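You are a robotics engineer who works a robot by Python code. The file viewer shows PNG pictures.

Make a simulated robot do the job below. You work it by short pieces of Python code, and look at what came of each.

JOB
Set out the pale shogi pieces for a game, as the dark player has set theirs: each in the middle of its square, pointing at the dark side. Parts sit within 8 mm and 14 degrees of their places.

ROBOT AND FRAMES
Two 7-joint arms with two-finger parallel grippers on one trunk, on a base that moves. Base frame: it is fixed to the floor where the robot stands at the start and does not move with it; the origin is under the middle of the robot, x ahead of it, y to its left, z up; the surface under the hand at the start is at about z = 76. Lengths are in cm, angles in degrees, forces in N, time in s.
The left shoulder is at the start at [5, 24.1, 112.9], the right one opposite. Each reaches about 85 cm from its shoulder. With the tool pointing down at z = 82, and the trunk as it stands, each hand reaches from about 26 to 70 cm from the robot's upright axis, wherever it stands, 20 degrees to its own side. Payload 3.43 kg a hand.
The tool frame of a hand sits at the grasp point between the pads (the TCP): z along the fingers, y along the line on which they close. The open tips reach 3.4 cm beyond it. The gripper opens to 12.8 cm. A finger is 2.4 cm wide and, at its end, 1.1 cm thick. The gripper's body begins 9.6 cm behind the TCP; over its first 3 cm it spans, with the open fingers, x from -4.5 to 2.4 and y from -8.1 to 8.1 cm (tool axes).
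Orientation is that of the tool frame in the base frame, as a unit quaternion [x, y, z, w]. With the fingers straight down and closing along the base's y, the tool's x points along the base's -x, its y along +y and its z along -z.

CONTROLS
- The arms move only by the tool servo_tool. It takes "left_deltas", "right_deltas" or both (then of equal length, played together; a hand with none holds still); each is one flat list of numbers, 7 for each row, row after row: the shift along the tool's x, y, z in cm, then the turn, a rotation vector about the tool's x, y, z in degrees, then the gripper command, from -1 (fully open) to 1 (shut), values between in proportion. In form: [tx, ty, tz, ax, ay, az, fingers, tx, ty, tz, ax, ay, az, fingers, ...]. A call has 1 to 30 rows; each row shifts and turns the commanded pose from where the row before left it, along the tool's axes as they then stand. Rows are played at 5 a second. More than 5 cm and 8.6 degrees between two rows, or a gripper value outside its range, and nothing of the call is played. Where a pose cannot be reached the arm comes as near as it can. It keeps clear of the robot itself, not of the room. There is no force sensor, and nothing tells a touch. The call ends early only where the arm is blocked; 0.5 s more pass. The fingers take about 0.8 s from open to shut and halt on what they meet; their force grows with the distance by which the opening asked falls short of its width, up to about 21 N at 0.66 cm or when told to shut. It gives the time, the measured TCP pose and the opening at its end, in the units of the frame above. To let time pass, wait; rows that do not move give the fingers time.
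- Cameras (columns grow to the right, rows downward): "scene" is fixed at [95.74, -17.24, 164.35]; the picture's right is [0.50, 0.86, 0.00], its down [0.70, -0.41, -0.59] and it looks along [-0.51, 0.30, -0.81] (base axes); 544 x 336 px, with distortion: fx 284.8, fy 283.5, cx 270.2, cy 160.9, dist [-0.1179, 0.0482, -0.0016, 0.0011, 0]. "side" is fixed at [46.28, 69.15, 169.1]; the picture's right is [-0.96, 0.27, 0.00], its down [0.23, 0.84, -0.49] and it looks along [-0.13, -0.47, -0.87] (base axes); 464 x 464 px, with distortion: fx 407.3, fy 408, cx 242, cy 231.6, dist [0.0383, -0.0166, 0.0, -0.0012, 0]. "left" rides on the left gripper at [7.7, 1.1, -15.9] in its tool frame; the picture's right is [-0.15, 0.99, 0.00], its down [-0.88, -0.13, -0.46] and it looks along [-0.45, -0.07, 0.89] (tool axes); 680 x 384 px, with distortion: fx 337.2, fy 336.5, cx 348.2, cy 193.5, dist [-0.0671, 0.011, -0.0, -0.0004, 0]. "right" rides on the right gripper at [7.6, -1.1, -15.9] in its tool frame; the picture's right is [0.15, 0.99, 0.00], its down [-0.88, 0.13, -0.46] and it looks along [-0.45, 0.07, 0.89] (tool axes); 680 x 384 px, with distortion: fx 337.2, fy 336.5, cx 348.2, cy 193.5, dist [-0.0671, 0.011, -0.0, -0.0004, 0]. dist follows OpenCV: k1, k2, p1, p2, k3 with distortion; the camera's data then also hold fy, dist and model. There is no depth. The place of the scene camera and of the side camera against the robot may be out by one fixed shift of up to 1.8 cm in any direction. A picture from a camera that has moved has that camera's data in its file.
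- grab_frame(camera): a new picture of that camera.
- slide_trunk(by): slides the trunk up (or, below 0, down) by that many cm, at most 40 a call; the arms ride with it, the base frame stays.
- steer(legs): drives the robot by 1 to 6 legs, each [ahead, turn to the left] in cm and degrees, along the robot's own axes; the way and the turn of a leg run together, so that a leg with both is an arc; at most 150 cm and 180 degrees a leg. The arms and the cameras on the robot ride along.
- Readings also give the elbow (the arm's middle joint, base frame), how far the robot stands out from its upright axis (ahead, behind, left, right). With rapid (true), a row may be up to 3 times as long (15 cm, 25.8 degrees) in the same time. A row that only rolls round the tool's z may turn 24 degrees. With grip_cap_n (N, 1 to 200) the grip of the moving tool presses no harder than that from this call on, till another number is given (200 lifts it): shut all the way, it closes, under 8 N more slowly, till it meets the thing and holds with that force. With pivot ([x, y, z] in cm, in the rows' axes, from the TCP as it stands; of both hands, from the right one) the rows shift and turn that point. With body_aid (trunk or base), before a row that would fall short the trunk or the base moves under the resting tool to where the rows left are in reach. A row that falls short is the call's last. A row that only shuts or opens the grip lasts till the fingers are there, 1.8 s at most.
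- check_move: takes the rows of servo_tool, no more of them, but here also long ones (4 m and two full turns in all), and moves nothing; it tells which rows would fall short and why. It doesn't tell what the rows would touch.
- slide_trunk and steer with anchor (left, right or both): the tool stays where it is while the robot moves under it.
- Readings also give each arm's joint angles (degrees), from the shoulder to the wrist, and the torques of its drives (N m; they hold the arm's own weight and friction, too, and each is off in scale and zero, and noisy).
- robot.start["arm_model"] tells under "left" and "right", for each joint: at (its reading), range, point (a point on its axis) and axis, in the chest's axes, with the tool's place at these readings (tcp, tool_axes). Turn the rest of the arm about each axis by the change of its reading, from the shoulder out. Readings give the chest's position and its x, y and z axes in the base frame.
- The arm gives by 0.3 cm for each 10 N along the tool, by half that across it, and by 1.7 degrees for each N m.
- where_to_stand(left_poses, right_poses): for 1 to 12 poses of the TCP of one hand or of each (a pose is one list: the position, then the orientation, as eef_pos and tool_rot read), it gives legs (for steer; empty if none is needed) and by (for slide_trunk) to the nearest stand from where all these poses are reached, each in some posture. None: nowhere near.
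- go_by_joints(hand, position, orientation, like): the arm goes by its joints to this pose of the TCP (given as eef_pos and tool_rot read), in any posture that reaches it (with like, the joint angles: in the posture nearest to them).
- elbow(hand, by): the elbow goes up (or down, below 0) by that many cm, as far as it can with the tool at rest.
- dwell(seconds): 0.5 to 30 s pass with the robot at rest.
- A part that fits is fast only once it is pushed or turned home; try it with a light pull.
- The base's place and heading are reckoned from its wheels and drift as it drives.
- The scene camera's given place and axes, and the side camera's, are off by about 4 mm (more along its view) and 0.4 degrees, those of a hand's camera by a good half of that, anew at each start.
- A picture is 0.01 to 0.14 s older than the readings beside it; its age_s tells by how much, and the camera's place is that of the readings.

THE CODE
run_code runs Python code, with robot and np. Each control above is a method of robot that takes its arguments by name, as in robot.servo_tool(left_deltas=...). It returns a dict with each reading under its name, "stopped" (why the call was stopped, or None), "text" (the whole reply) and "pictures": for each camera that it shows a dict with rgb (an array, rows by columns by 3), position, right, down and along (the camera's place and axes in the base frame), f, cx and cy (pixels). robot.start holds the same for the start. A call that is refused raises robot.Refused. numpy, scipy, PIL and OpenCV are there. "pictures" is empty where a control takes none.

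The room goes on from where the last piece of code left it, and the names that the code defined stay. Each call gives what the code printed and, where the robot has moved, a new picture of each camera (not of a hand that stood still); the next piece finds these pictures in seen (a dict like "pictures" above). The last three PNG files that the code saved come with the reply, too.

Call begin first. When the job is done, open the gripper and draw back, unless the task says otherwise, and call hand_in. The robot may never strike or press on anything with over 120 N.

Request:
begin()

```text
The code runs in /workdir/runs/start0.
clock: 0.0
left_eef_pos: [44.63, 39.74, 102.44]
left_tool_rot: [0.0, 1.0, 0.0, 0.0]
left_finger_gap: 12.79
left_joint angles: [-29.0, 127.2, 28.0, 93.8, 121.7, -82.2, 19.9]
left_joint torques: [6.93, 4.64, 5.16, -2.5, -0.04, -0.04, 0.14]
left_elbow: [16.22, 48.35, 129.1]
right_eef_pos: [43.03, -9.38, 102.37]
right_tool_rot: [0.0, 1.0, 0.0, 0.0]
right_finger_gap: 12.81
right_joint angles: [95.7, 26.3, -73.2, 98.5, -81.7, 108.2, -105.7]
right_joint torques: [13.62, 0.43, 4.89, -0.75, 0.08, 0.05, -0.06]
right_elbow: [33.46, -36.28, 116.52]
trunk travel left (down, up): [-30.0, 10.1]
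robot x, y, heading: [0.05, -0.09, 0.1]
stands out: [49.2, 28.0, 55.4, 42.6]
chest position: [-0.03, -0.01, 112.74]
chest axes: [[1.0, 0.0, 0.0], [0.0, 1.0, 0.0], [0.0, 0.0, 1.0]]
at 0 s; pictures: scene, right, left, side
```

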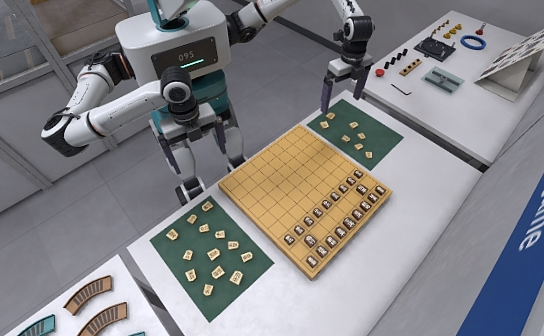

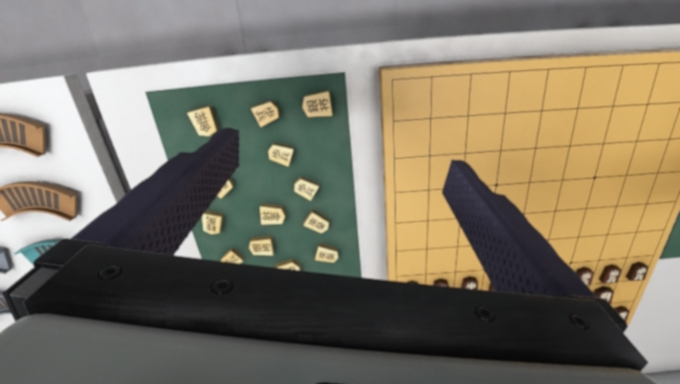

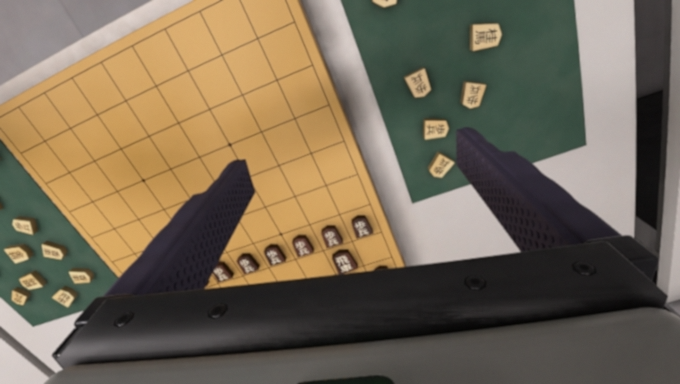

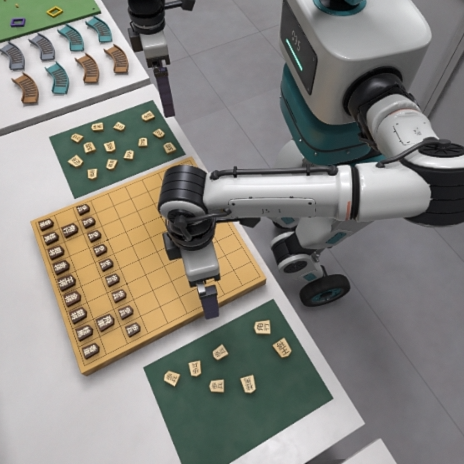

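```python
import cv2, json
from PIL import Image
print(robot.start.keys())
P=robot.start['pictures']
for k,v in P.items():
    print(k,{a:b for a,b in v.items() if a!='rgb'})
def up(img,name,s=3,box=None):
    if box is not None:
        x0,y0,x1,y1=box; img=img[y0:y1,x0:x1]
    im=cv2.resize(np.ascontiguousarray(img),None,fx=s,fy=s,interpolation=cv2.INTER_CUBIC)
    Image.fromarray(im).save(name)
up(P['scene']['rgb'],'a.png',5,(140,80,420,330))
up(P['side']['rgb'],'b.png',4,(20,90,350,464))
print(robot.start['arm_model'])
```

```text
dict_keys(['stopped', 'text', 'clock', 'left_eef_pos', 'left_tool_rot', 'left_finger_gap', 'left_joint angles', 'left_joint torques', 'left_elbow', 'right_eef_pos', 'right_tool_rot', 'right_finger_gap', 'right_joint angles', 'right_joint torques', 'right_elbow', 'trunk travel left (down, up)', 'robot x, y, heading', 'stands out', 'chest position', 'chest axes', 'pictures', 'arm_model'])
scene {'position': array([ 95.74, -17.24, 164.35]), 'right': array([0.5032, 0.8642, 0.    ]), 'down': array([ 0.6964, -0.4055, -0.5921]), 'along': array([-0.5117,  0.298 , -0.8058]), 'f': 284.8, 'cx': 270.2, 'cy': 160.9, 'fy': 283.5, 'dist': array([-0.1179,  0.0482, -0.0016,  0.0011,  0.    ]), 'model': 'radial', 'age_s': 0.024}
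right {'position': array([ 35.56, -10.43, 118.24]), 'right': array([-1.460e-01,  9.893e-01,  1.000e-04]), 'down': array([0.8805, 0.1299, 0.4559]), 'along': array([ 0.4511,  0.0667, -0.89  ]), 'f': 337.2, 'cx': 348.2, 'cy': 193.5, 'fy': 336.5, 'dist': array([-0.0671,  0.011 , -0.    , -0.0004,  0.    ]), 'model': 'radial', 'age_s': 0.041}
left {'position': array([ 37.06,  40.87, 118.34]), 'right': array([0.1454, 0.9894, 0.0015]), 'down': array([ 0.8807, -0.1302,  0.4555]), 'along': array([ 0.4509, -0.0649, -0.8903]), 'f': 337.2, 'cx': 348.2, 'cy': 193.5, 'fy': 336.5, 'dist': array([-0.0671,  0.011 , -0.    , -0.0004,  0.    ]), 'model': 'radial', 'age_s': 0.014}
side {'position': array([ 46.28,  69.15, 169.1 ]), 'right': array([-0.9635,  0.2675,  0.    ]), 'down': array([ 0.2333,  0.8403, -0.4894]), 'along': array([-0.1309, -0.4716, -0.872 ]), 'f': 407.3, 'cx': 242.0, 'cy': 231.6, 'fy': 408.0, 'dist': array([ 0.0383, -0.0166,  0.    , -0.0012,  0.    ]), 'model': 'radial', 'age_s': 0.035}
{'left': {'at': [-28.95, 127.21, 28.01, 93.76, 121.74, -82.23, 19.85], 'range': [[-66.0, 170.0], [-23.0, 147.0], [-147.0, 147.0], [2.0, 144.0], [-164.0, 164.0], [-115.0, 115.0], [-172.0, 172.0]], 'point': [[5.0, 17.67, 0.0], [5.0, 24.11, 0.0], [7.72, 31.52, 4.92], [15.98, 48.23, 16.2], [25.64, 46.56, 15.96], [44.66, 39.72, 13.21], [44.67, 39.72, 7.71]], 'axis': [[0.0, -1.0, 0.0], [0.875, 0.0, -0.4841], [-0.2928, -0.7964, -0.5292], [0.0705, 0.534, -0.8426], [-0.9323, 0.3356, 0.1346], [-0.3387, -0.9409, -0.0002], [-0.0005, 0.0, 1.0]], 'slides': [False, False, False, False, False, False, False], 'tcp': [44.68, 39.72, -10.39], 'tool_axes': [[-1.0, -0.0009, -0.0005], [-0.0009, 1.0, 0.0], [0.0005, 0.0, -1.0]]}, 'right': {'at': [95.68, 26.27, -73.23, 98.47, -81.75, 108.24, -105.65], 'range': [[-66.0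, 170.0], [-23.0, 147.0], [-147.0, 147.0], [2.0, 144.0], [-164.0, 164.0], [-115.0, 115.0], [-172.0, 172.0]], 'point': [[5.0, -17.68, 0.0], [5.0, -24.12, 0.0], [13.3, -28.23, 0.82], [33.45, -36.12, 3.41], [37.8, -27.96, 6.68], [43.05, -9.31, 13.05], [43.05, -9.31, 7.55]], 'axis': [[0.0, -1.0, 0.0], [0.0989, 0.0, -0.9951], [0.8924, -0.4425, 0.0887], [-0.2218, -0.2588, 0.9401], [0.2574, 0.9144, 0.3124], [-0.9626, 0.2709, 0.0001], [-0.0003, -0.0005, -1.0]], 'slides': [False, False, False, False, False, False, False], 'tcp': [43.05, -9.32, -10.55], 'tool_axes': [[-1.0, 0.0012, 0.0003], [0.0012, 1.0, -0.0005], [-0.0003, -0.0005, -1.0]]}}
at 0 s; pictures: a.png, b.png
```

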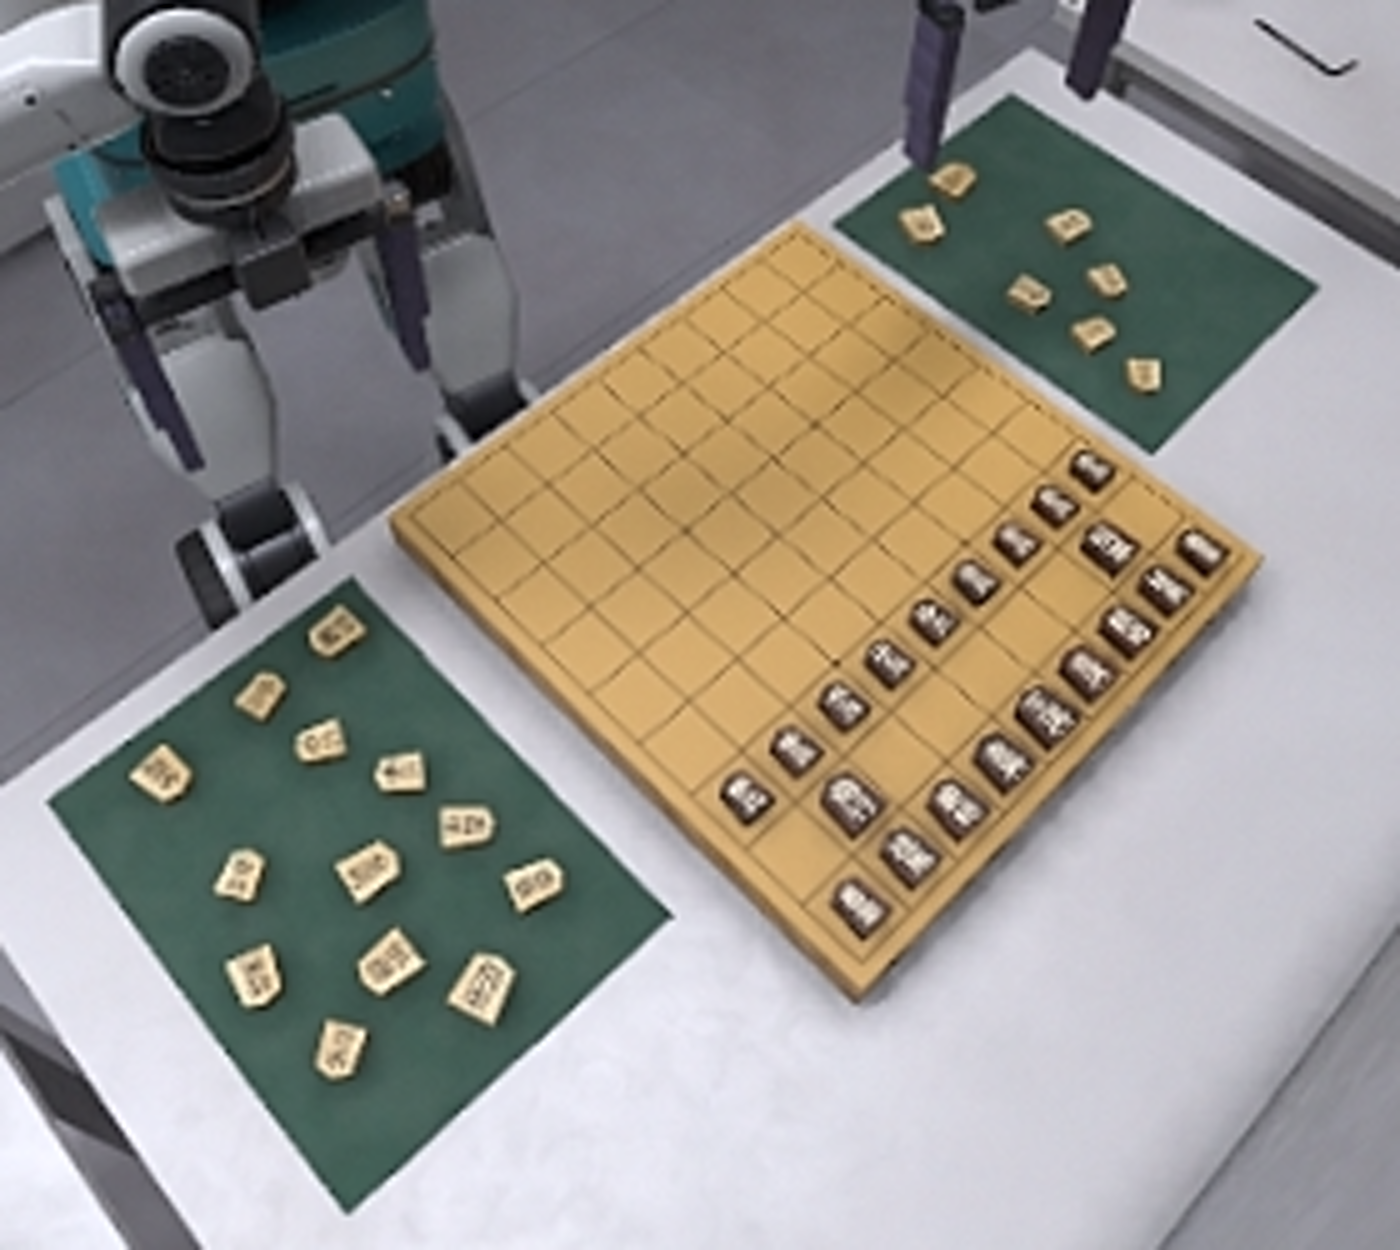

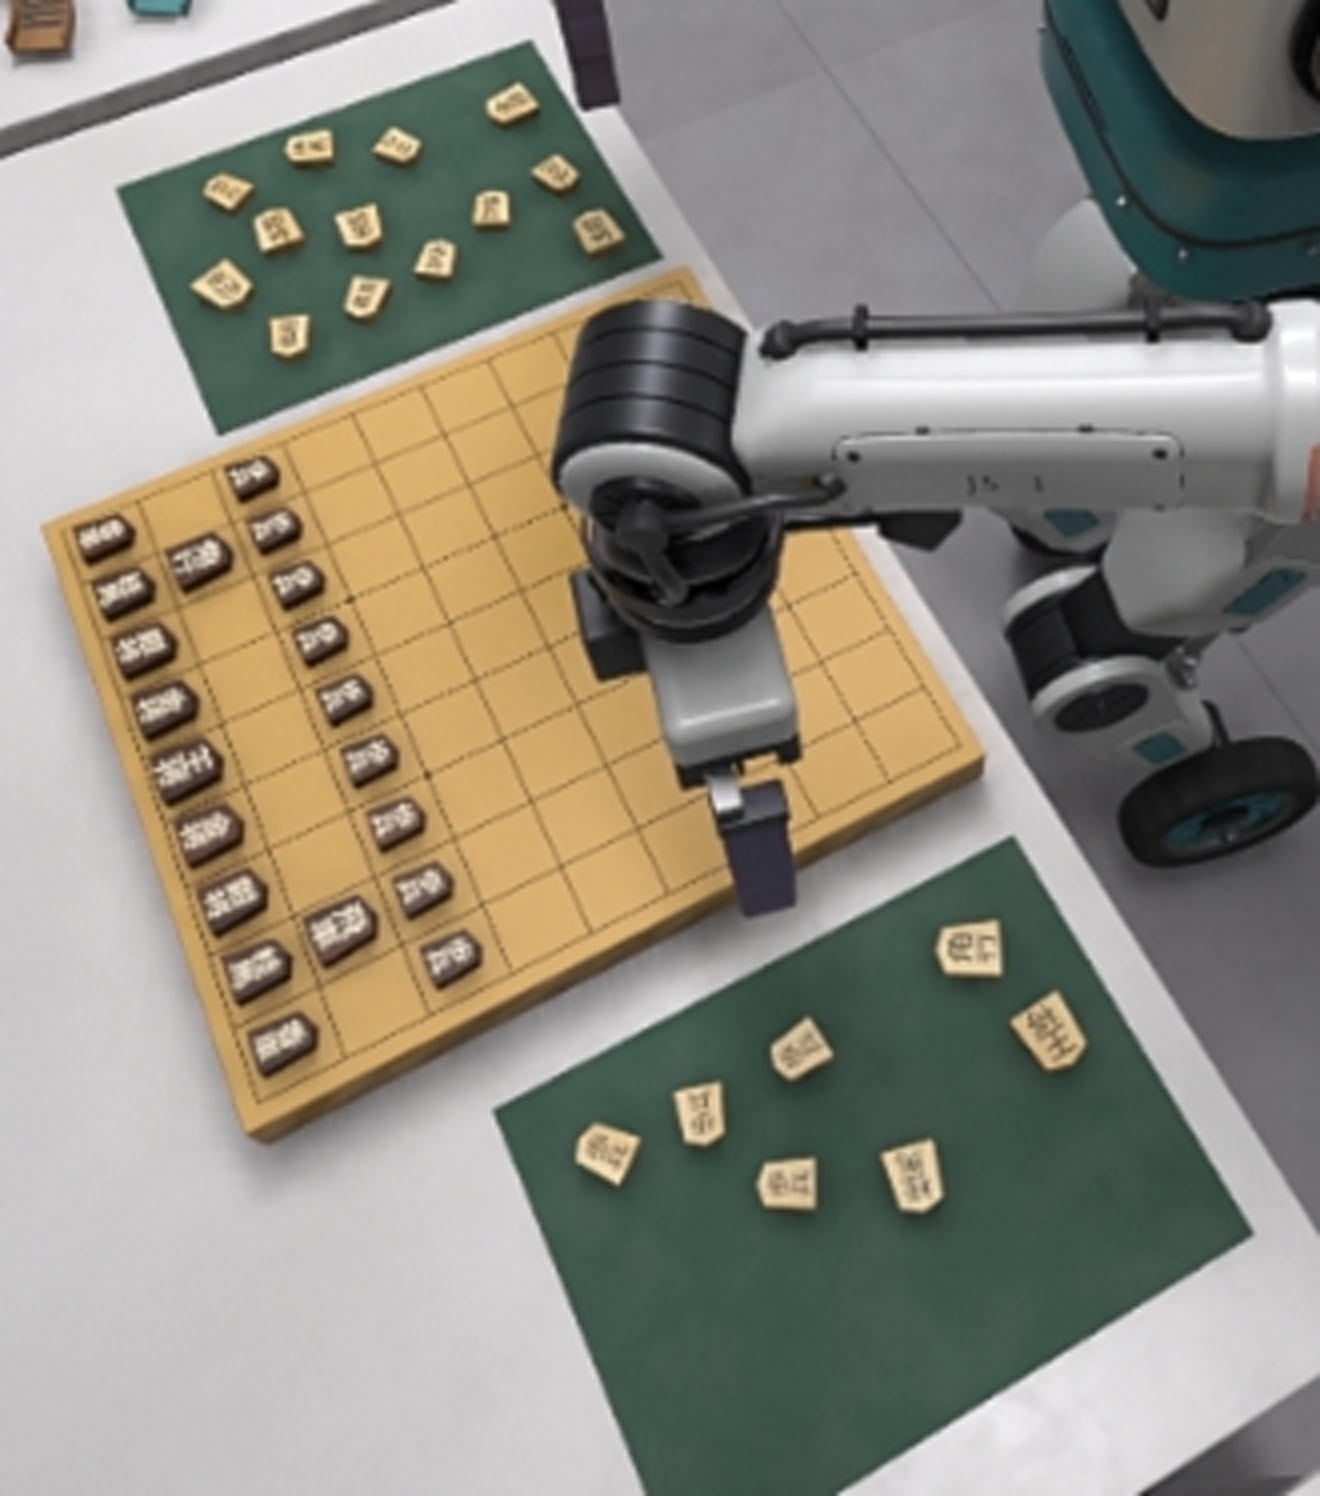

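```python
from scipy.spatial.transform import Rotation as Rot
from scipy.optimize import least_squares
def camR(c): return np.array([c['right'],c['down'],c['along']],float)
def K(c): return np.array([[c['f'],0,c['cx']],[0,c['fy'],c['cy']],[0,0,1.]])
def proj(c,X):
    X=np.asarray(X,float); sh=X.shape[:-1]
    p=(X.reshape(-1,3)-c['position'])@camR(c).T
    x=p[:,0]/p[:,2]; y=p[:,1]/p[:,2]
    k1,k2,p1,p2,k3=c['dist']; r2=x*x+y*y
    d=1+k1*r2+k2*r2*r2+k3*r2**3
    xd=x*d+2*p1*x*y+p2*(r2+2*x*x); yd=y*d+p1*(r2+2*y*y)+2*p2*x*y
    u=np.stack([c['f']*xd+c['cx'],c['fy']*yd+c['cy']],-1)
    u[(p[:,2]<=0.1)|(r2>3.0)]=-1e4
    return u.reshape(sh+(2,))
def ray(c,uv):
    uv=np.asarray(uv,float).reshape(-1,1,2)
    n=cv2.undistortPointsIter(uv,K(c),np.array(c['dist'],float),None,None,(3,50,1e-9)).reshape(-1,2)
    d=np.c_[n,np.ones(len(n))]@camR(c)
    return d/np.linalg.norm(d,axis=1,keepdims=True)
def back(c,uv,z):
    d=ray(c,uv); t=(z-c['position'][2])/d[:,2]
    return c['position']+d*t[:,None]
def tri(obs):
    A=np.zeros((3,3));b=np.zeros(3)
    for c,uv in obs:
        d=ray(c,uv)[0]; M=np.eye(3)-np.outer(d,d); A+=M;b+=M@c['position']
    X=np.linalg.solve(A,b)
    return X,[np.round(proj(c,X)-uv,1) for c,uv in obs]
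def ortho(c,z,xr,yr,s=20,grid=0,interp=cv2.INTER_CUBIC):
    # up = +x, left = +y
    xs=xr[1]-(np.arange(int((xr[1]-xr[0])*s))+.5)/s; ys=yr[1]-(np.arange(int((yr[1]-yr[0])*s))+.5)/s
    X,Y=np.meshgrid(xs,ys,indexing='ij')
    u=proj(c,np.stack([X,Y,np.full_like(X,z)],-1)).astype(np.float32)
    im=cv2.remap(np.ascontiguousarray(c['rgb']),u[...,0],u[...,1],interp)
    if grid:
        for x in np.arange(np.ceil(xr[0]/grid)*grid,xr[1],grid):
            r=int((xr[1]-x)*s); cv2.line(im,(0,r),(12,r),(255,0,0),1); cv2.putText(im,'%g'%x,(14,r+4),0,0.45,(255,0,0),1)
        for y in np.arange(np.ceil(yr[0]/grid)*grid,yr[1],grid):
            r=int((yr[1]-y)*s); cv2.line(im,(r,0),(r,12),(255,0,0),1); cv2.putText(im,'%g'%y,(r-8,26),0,0.45,(255,0,0),1)
    return im
def save(im,n): Image.fromarray(im).save(n)
sc=P['scene'];sd=P['side']
def S(u,v): return np.array([140+(u+.5)/5-.5,80+(v+.5)/5-.5])
def D(u,v): return np.array([20+(u+.5)/4-.5,90+(v+.5)/4-.5])
print('board far right',tri([(sc,S(858,985)),(sd,D(42,523))]))
print('board far left',tri([(sc,S(1265,557)),(sd,D(250,1131))]))
print('board near left',tri([(sc,S(800,220)),(sd,D(984,757)),(P['left'],np.array([0,0]))][:2]))
print('board near right',tri([(sc,S(390,514)),(sd,D(688,265)),(P['right'],np.array([381,67]))]))
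print('mat',tri([(sc,S(354,576)),(sd,D(662,258)),(P['right'],np.array([345,72]))]))
print('mat',tri([(sc,S(1153,453)),(sd,D(495,1111)),(P['left'],np.array([413,202]))]))
save(ortho(sc,78,(20,85),(-40,65),12,5),'a.png')
save(ortho(sd,78,(20,85),(-40,65),12,5),'b.png')
```

```text
board far right (array([83.79869626,  3.28228931, 79.53686036]), [array([-0.4, -0.2]), array([-0.5,  0.3])])
board far left (array([74.46725345, 44.39701243, 79.37676857]), [array([-0.9, -0.4]), array([-1.4,  1.1])])
board near left (array([30.90621721, 34.4297367 , 78.99832041]), [array([-0.3, -0.2]), array([-0.4,  0.4])])
board near right (array([39.81717187, -6.50718361, 78.94703434]), [array([-0.5, -1.1]), array([0.7, 1.3]), array([-3.6,  4. ])])
mat (array([ 41.29088351, -10.42972232,  75.66942417]), [array([-0.2, -1.1]), array([0.6, 1.2]), array([-3.8,  3.1])])
mat (array([62.15512614, 46.41296604, 75.36655521]), [array([-0.7, -0.3]), array([1.6, 2.7]), array([-2.8,  3.8])])
at 0 s; pictures: a.png, b.png
```

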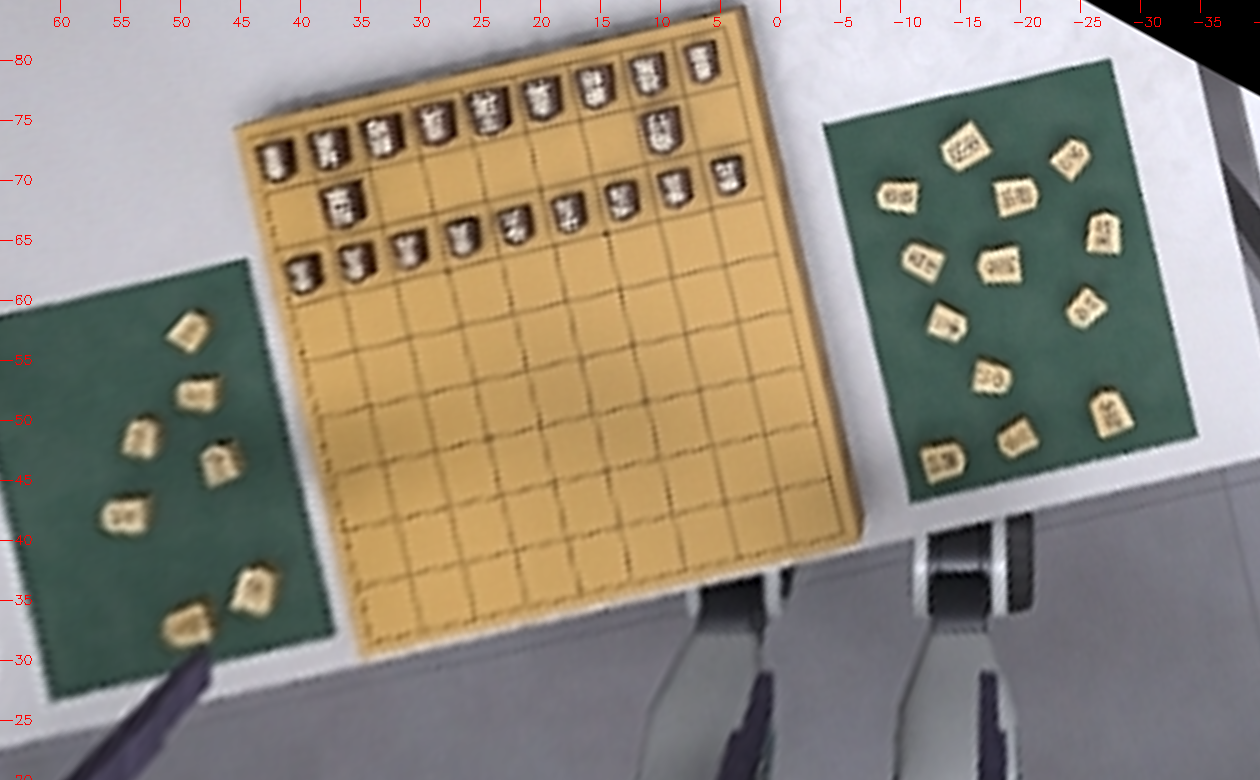

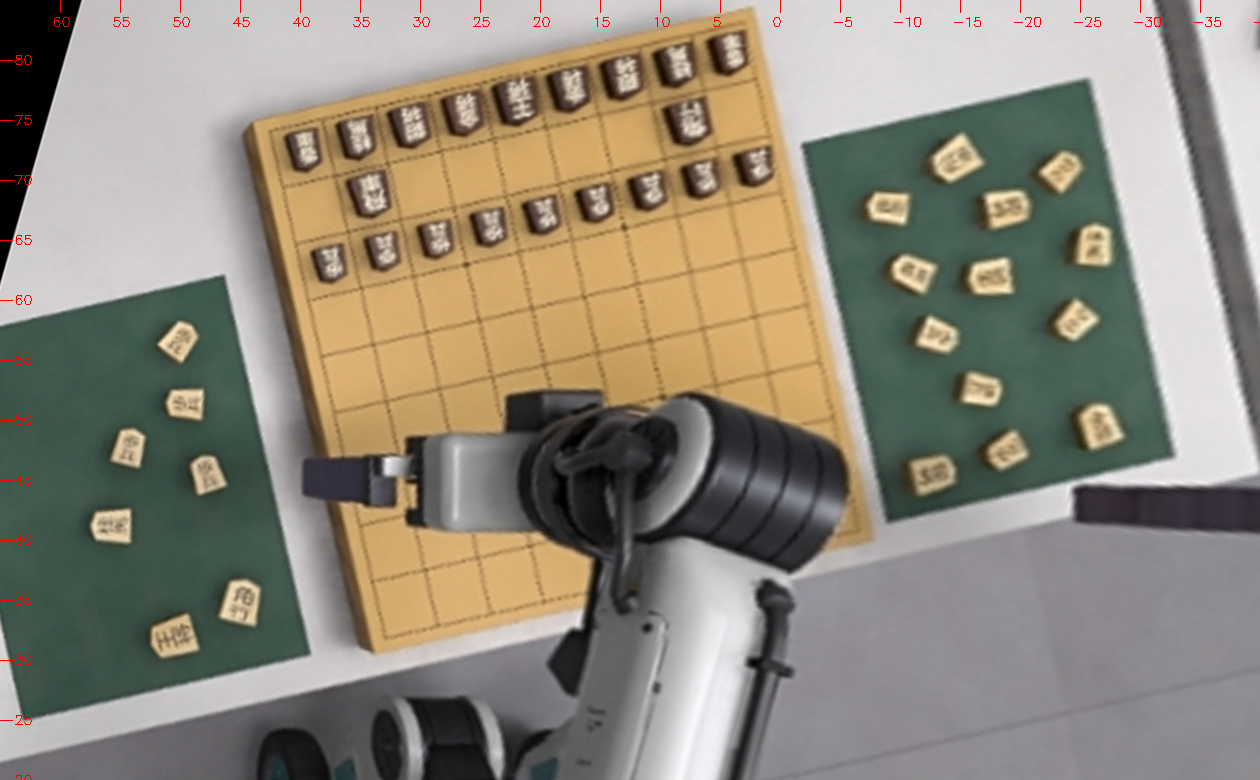

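```python
up(sc['rgb'],'a.png',3)
up(sd['rgb'],'b.png',3)
def down(yaw): return (Rot.from_euler('z',yaw,degrees=True)*Rot.from_quat([0,1,0,0]))
def pose(p,yaw): return list(map(float,p))+list(map(float,down(yaw).as_quat()))
r=robot.where_to_stand(left_poses=[pose((57,50,79),0),pose((32,50,79),0),pose((39,14,82),102)],right_poses=[pose((73,-15,79),0),pose((71,-24,79),0),pose((35,31,82),102),pose((42,-3,82),102)])
print(r['text'])
print(back(sd,[[325,290]],10),back(sc,[[183,196]],10))
```

```text
legs: [[0.0, 45.0], [21.21, 0.0], [0.0, -30.0]]
by: 10.0
[[-3.3160671  18.96573632 10.        ]] [[ -6.03864984 -20.98623641  10.        ]]
at 0 s; pictures: scene, side, a.png, b.png
```

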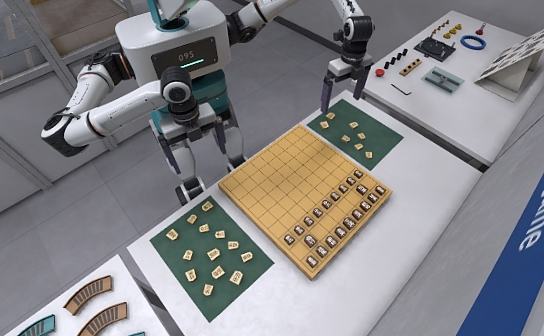

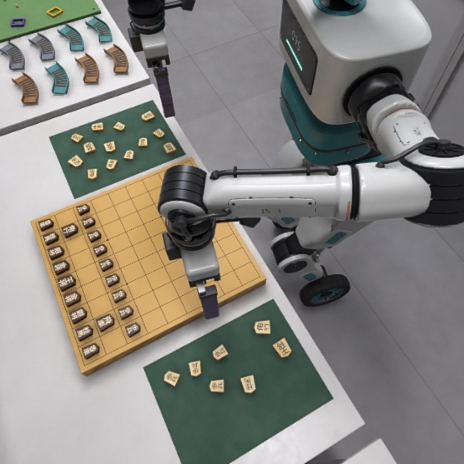

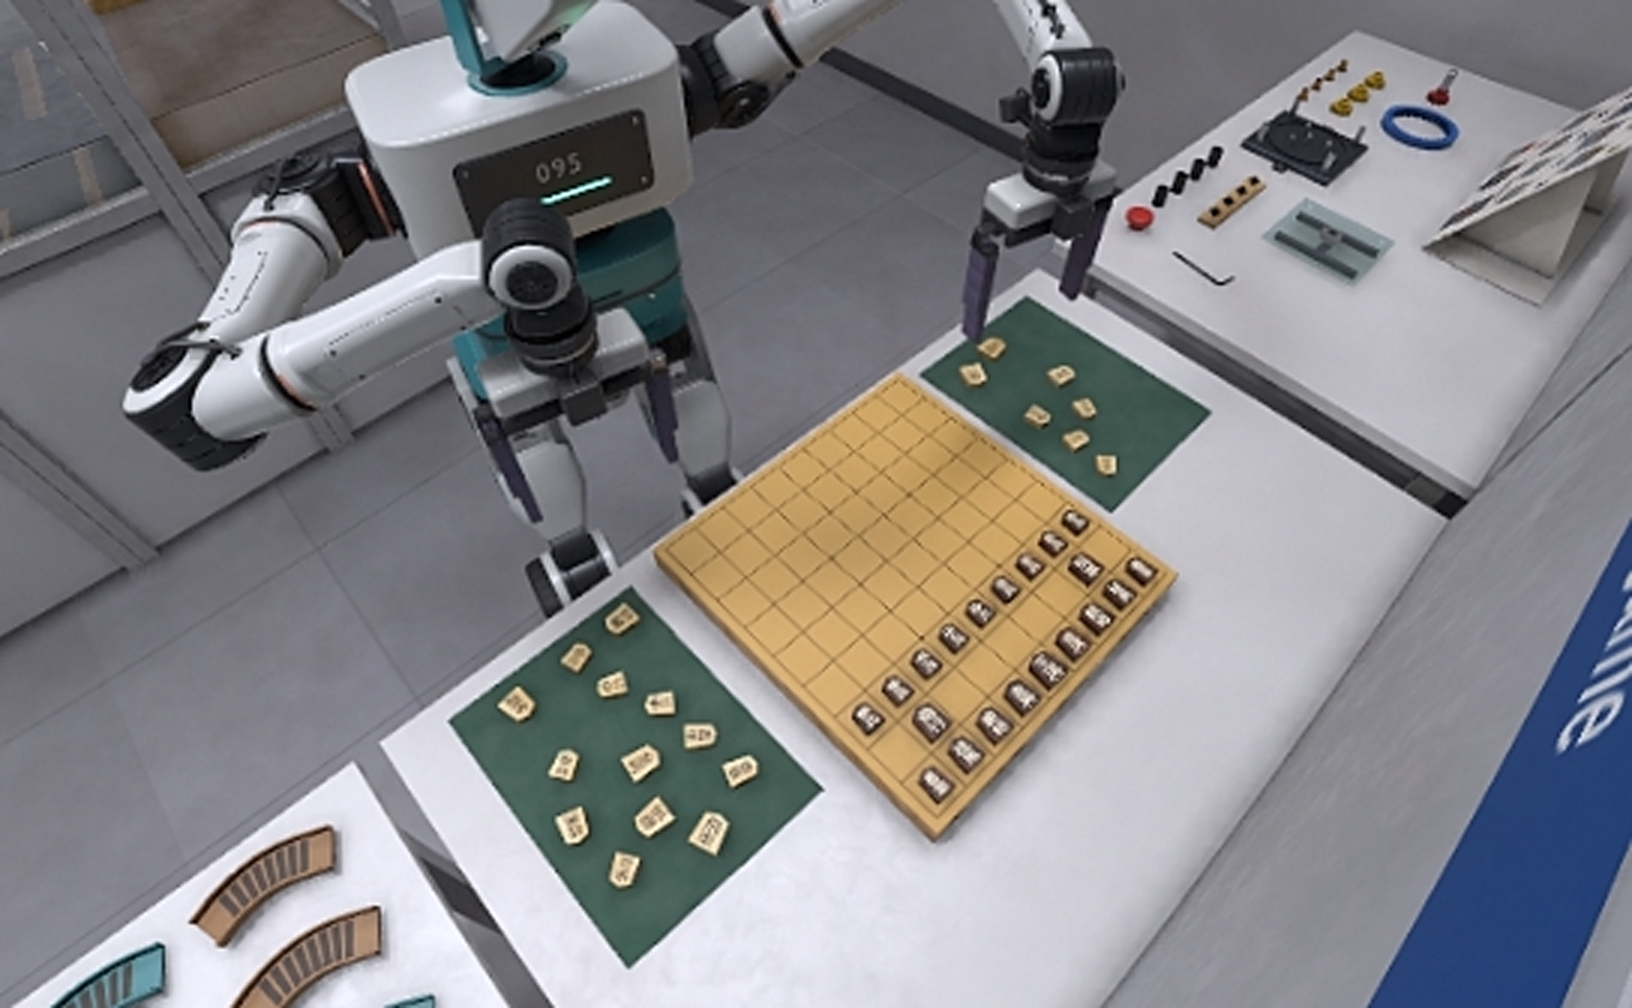

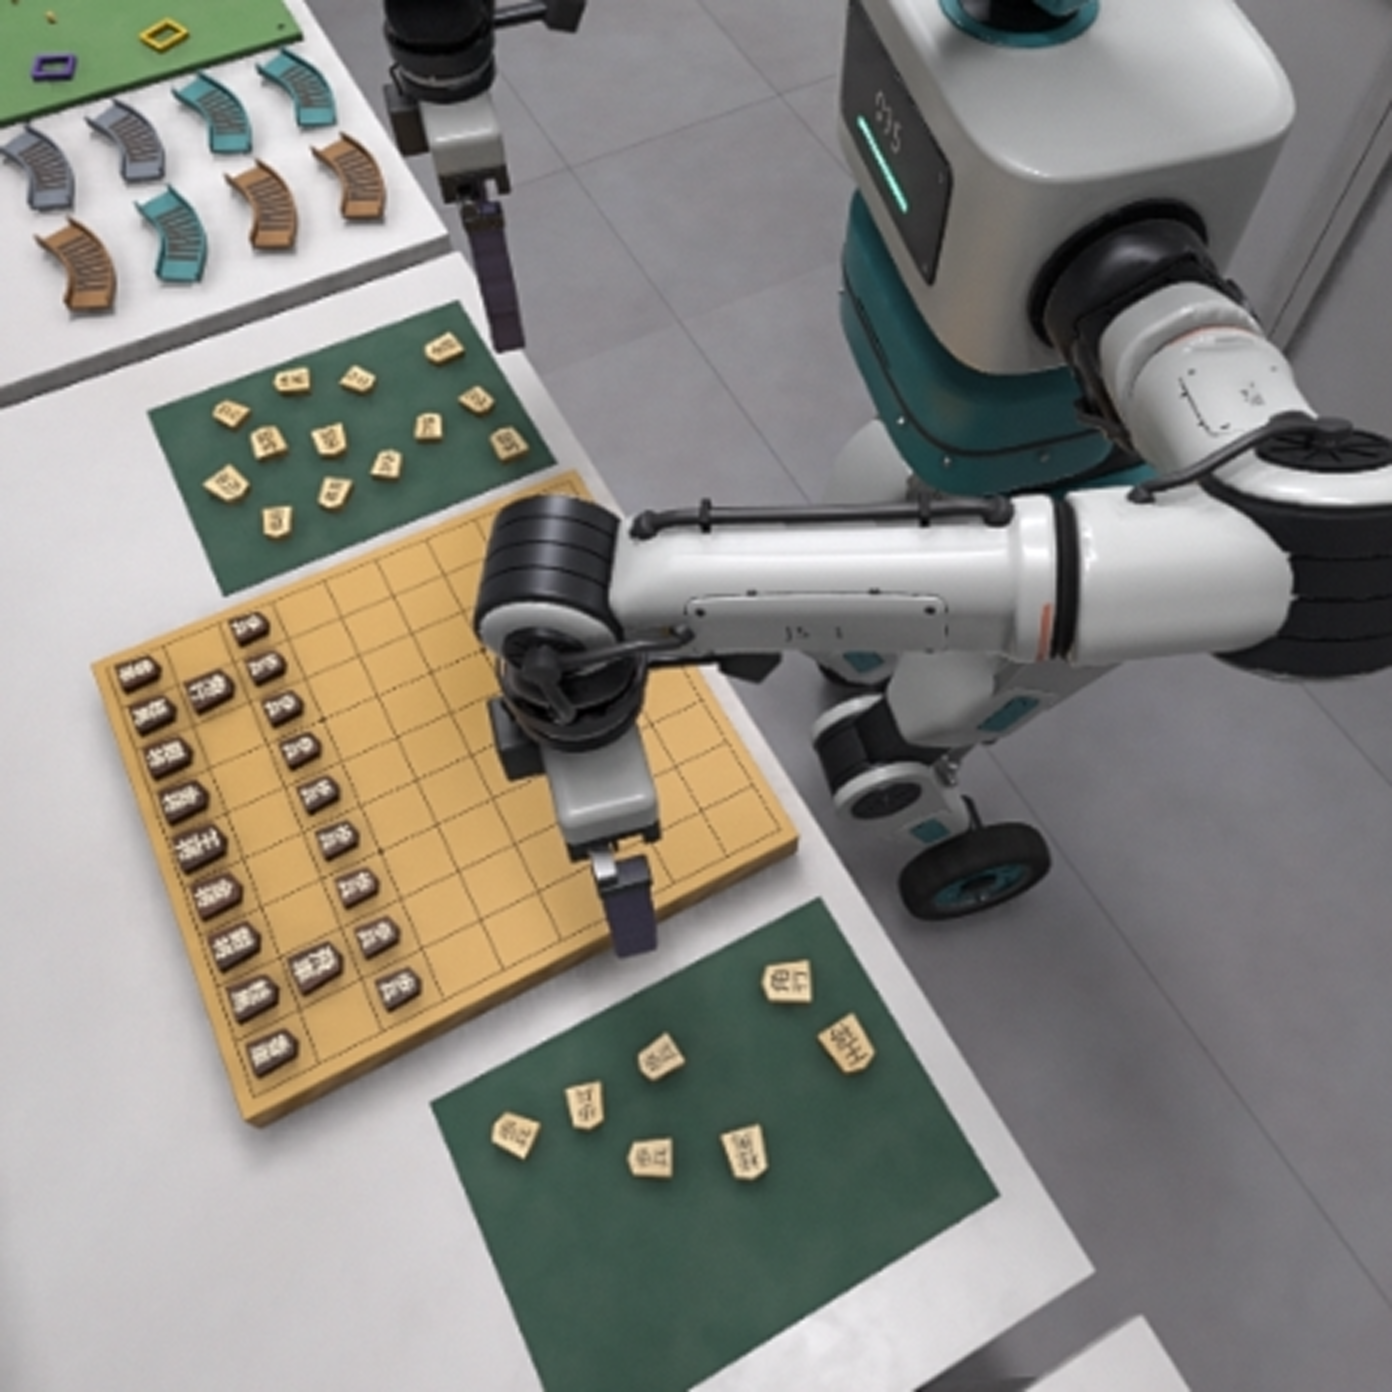

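```python
r=robot.steer(legs=[[0,12.4],[9,0]])
print(r['text'])
ST=r
```

```text
clock: 2.2
left_eef_pos: [43.5, 50.41, 102.51]
left_tool_rot: [-0.11, 0.994, -0.001, 0.0]
left_finger_gap: 12.79
left_joint angles: [-28.9, 127.2, 28.0, 93.9, 121.7, -82.2, 19.9]
left_joint torques: [6.69, 4.42, 5.33, -2.21, -0.03, -0.06, 0.14]
left_elbow: [13.8, 52.58, 129.11]
right_eef_pos: [52.57, 2.23, 102.36]
right_tool_rot: [-0.11, 0.994, 0.0, 0.0]
right_finger_gap: 12.81
right_joint angles: [95.7, 26.3, -73.2, 98.5, -81.7, 108.3, -105.6]
right_joint torques: [13.74, 0.85, 4.9, -0.82, 0.1, 0.04, -0.08]
right_elbow: [49.08, -25.85, 116.3]
trunk travel left (down, up): [-30.0, 10.1]
robot x, y, heading: [8.66, 1.41, 12.6]
stands out: [49.2, 28.0, 55.4, 42.6]
chest position: [8.65, 2.05, 112.78]
chest axes: [[0.9756, 0.2194, -0.0003], [-0.2194, 0.9756, 0.0], [0.0003, 0.0001, 1.0]]
at 2 s; pictures: scene, right, left, side
```

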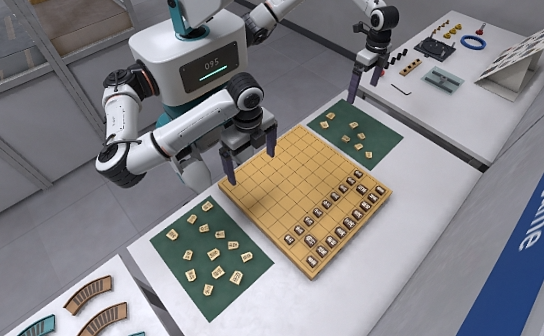

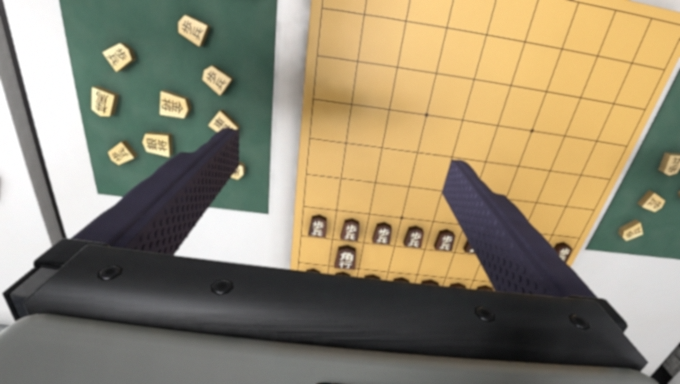

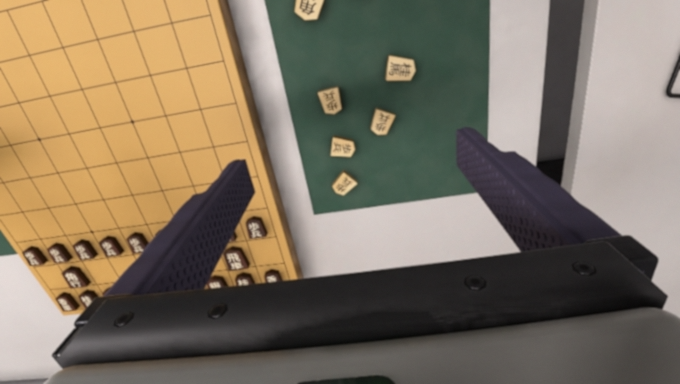

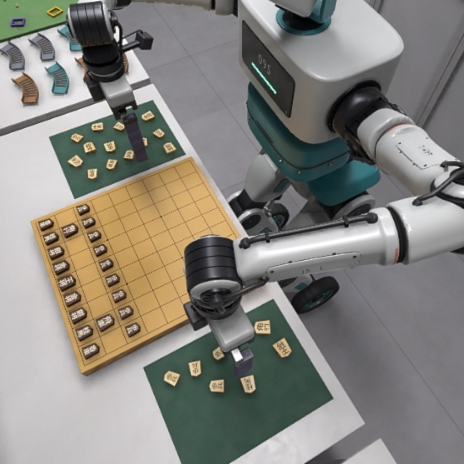

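```python
TH=12.4
def W(u,v,z):
    a=np.radians(TH); return np.array([u*np.cos(a)-v*np.sin(a),u*np.sin(a)+v*np.cos(a),z])
def UV(p):
    a=np.radians(TH); p=np.asarray(p,float); return np.stack([p[...,0]*np.cos(a)+p[...,1]*np.sin(a),-p[...,0]*np.sin(a)+p[...,1]*np.cos(a),p[...,2]],-1)
GR={'left':-1.,'right':-1.}
def cur(h): return np.array(ST[h+'_eef_pos'],float),Rot.from_quat(ST[h+'_tool_rot'])
def yaw_of(R):
    y=R.apply([0,1,0]); return np.degrees(np.arctan2(-y[0],y[1]))
def mkrows(p0,R0,p1,R1,g,step=3.0,astep=8.0,rv=None,nmin=1):
    if rv is None: rv=(R1*R0.inv()).as_rotvec()
    n=max(nmin,int(np.ceil(np.linalg.norm(p1-p0)/step-1e-6)),int(np.ceil(np.degrees(np.linalg.norm(rv))/astep-1e-6)))
    rows=[];p=p0;R=R0
    for i in range(1,n+1):
        t=i/n; q=p0+(p1-p0)*t; Q=Rot.from_rotvec(rv*t)*R0
        rows.append(list(R.inv().apply(q-p))+list(np.degrees((R.inv()*Q).as_rotvec()))+[g]); p=q;R=Q
    return rows
def play(h,rows,**kw):
    global ST
    for i in range(0,len(rows),30):
        r=robot.servo_tool(**{h+'_deltas':[float(x) for row in rows[i:i+30] for x in row]},**kw)
        ST=r
        if r['stopped']: print('STOPPED',r['stopped']); raise RuntimeError(r['text'])
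    GR[h]=rows[-1][6]
    return r
def move(h,p,R=None,g=None,step=3.0,astep=8.0,fix=0,**kw):
    p0,R0=cur(h); p=np.array(p,float)
    if R is None: R=R0
    if g is None: g=GR[h]
    r=play(h,mkrows(p0,R0,p,R,g,step,astep),**kw)
    for k in range(fix):
        p0,R0=cur(h)
        if np.linalg.norm(p0-p)<0.06 and (R*R0.inv()).magnitude()<0.005: break
        r=play(h,mkrows(p0,R0,p,R,g,step,astep),**kw)
    return r
def st(h):
    p,R=cur(h); print(h,'uvz',UV(p).round(2),'yaw',round(yaw_of(R)-TH,1),'zax',R.apply([0,0,1]).round(3),'gap',ST[h+'_finger_gap'],'q',ST[h+'_joint angles'],'elb',UV(ST[h+'_elbow']).round(1),'t',ST['clock'])
VIEWS=[]
def snap(h,keep=True):
    global ST
    r=robot.grab_frame(camera=h); c=dict(r['pictures'][h])
    if h+'_eef_pos' in r: ST=r
    if h in('left','right'): c['tp'],c['tR']=cur(h)
    c['h']=h
    if keep: VIEWS.append(c)
    return c
def orthoW(c,z,ur,vr,s=20,grid=0):
    xs=ur[1]-(np.arange(int((ur[1]-ur[0])*s))+.5)/s; ys=vr[1]-(np.arange(int((vr[1]-vr[0])*s))+.5)/s
    X,Y=np.meshgrid(xs,ys,indexing='ij')
    u=proj(c,np.moveaxis(W(X,Y,np.full_like(X,z)),0,-1)).astype(np.float32)
    im=cv2.remap(np.ascontiguousarray(c['rgb']),u[...,0],u[...,1],cv2.INTER_CUBIC)
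    if grid:
        for x in np.arange(np.ceil(ur[0]/grid)*grid,ur[1],grid):
            r=int((ur[1]-x)*s); cv2.line(im,(0,r),(12,r),(255,0,0),1); cv2.putText(im,'%g'%x,(14,r+4),0,0.45,(255,0,0),1)
        for y in np.arange(np.ceil(vr[0]/grid)*grid,vr[1],grid):
            r=int((vr[1]-y)*s); cv2.line(im,(r,0),(r,12),(255,0,0),1); cv2.putText(im,'%g'%y,(r-8,26),0,0.45,(255,0,0),1)
    return im
r=robot.grab_frame(camera='right'); print(r.keys())
snap('right');snap('left')
move('right',W(46,-31,92),down(TH)); st('right'); c0=snap('right')
move('right',W(58,-31,92),down(TH)); st('right'); c1=snap('right')
move('left',W(45,39,92),down(TH)); st('left'); c2=snap('left')
save(orthoW(c0,77,(36,74),(-46,-17),30,2),'a.png')
save(orthoW(c1,77,(36,74),(-46,-17),30,2),'b.png')
save(orthoW(c2,77,(36,74),(27,56),30,2),'c.png')
```

```text
dict_keys(['stopped', 'text', 'taken', 'pictures'])
right uvz [ 46.01 -31.01  91.86] yaw 0.2 zax [-0.     0.002 -1.   ] gap 12.81 q [86.8, 71.8, -81.1, 122.3, -87.7, 95.3, -129.4] elb [ 25.7 -52.6 112.4] t 4.4
right uvz [ 58.26 -31.21  92.22] yaw -0.2 zax [-0.004 -0.    -1.   ] gap 12.81 q [88.9, 54.6, -83.8, 92.6, -90.2, 95.5, -141.5] elb [ 33.8 -48.  112.9] t 5.6
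left uvz [44.93 39.08 91.71] yaw 0.2 zax [ 0.002  0.    -1.   ] gap 12.79 q [-20.4, 111.2, 13.2, 118.5, 103.9, -73.3, 32.7] elb [ 19.2  53.  123.6] t 7.0
at 7 s; pictures: scene, right, left, side, a.png, b.png, c.png
```

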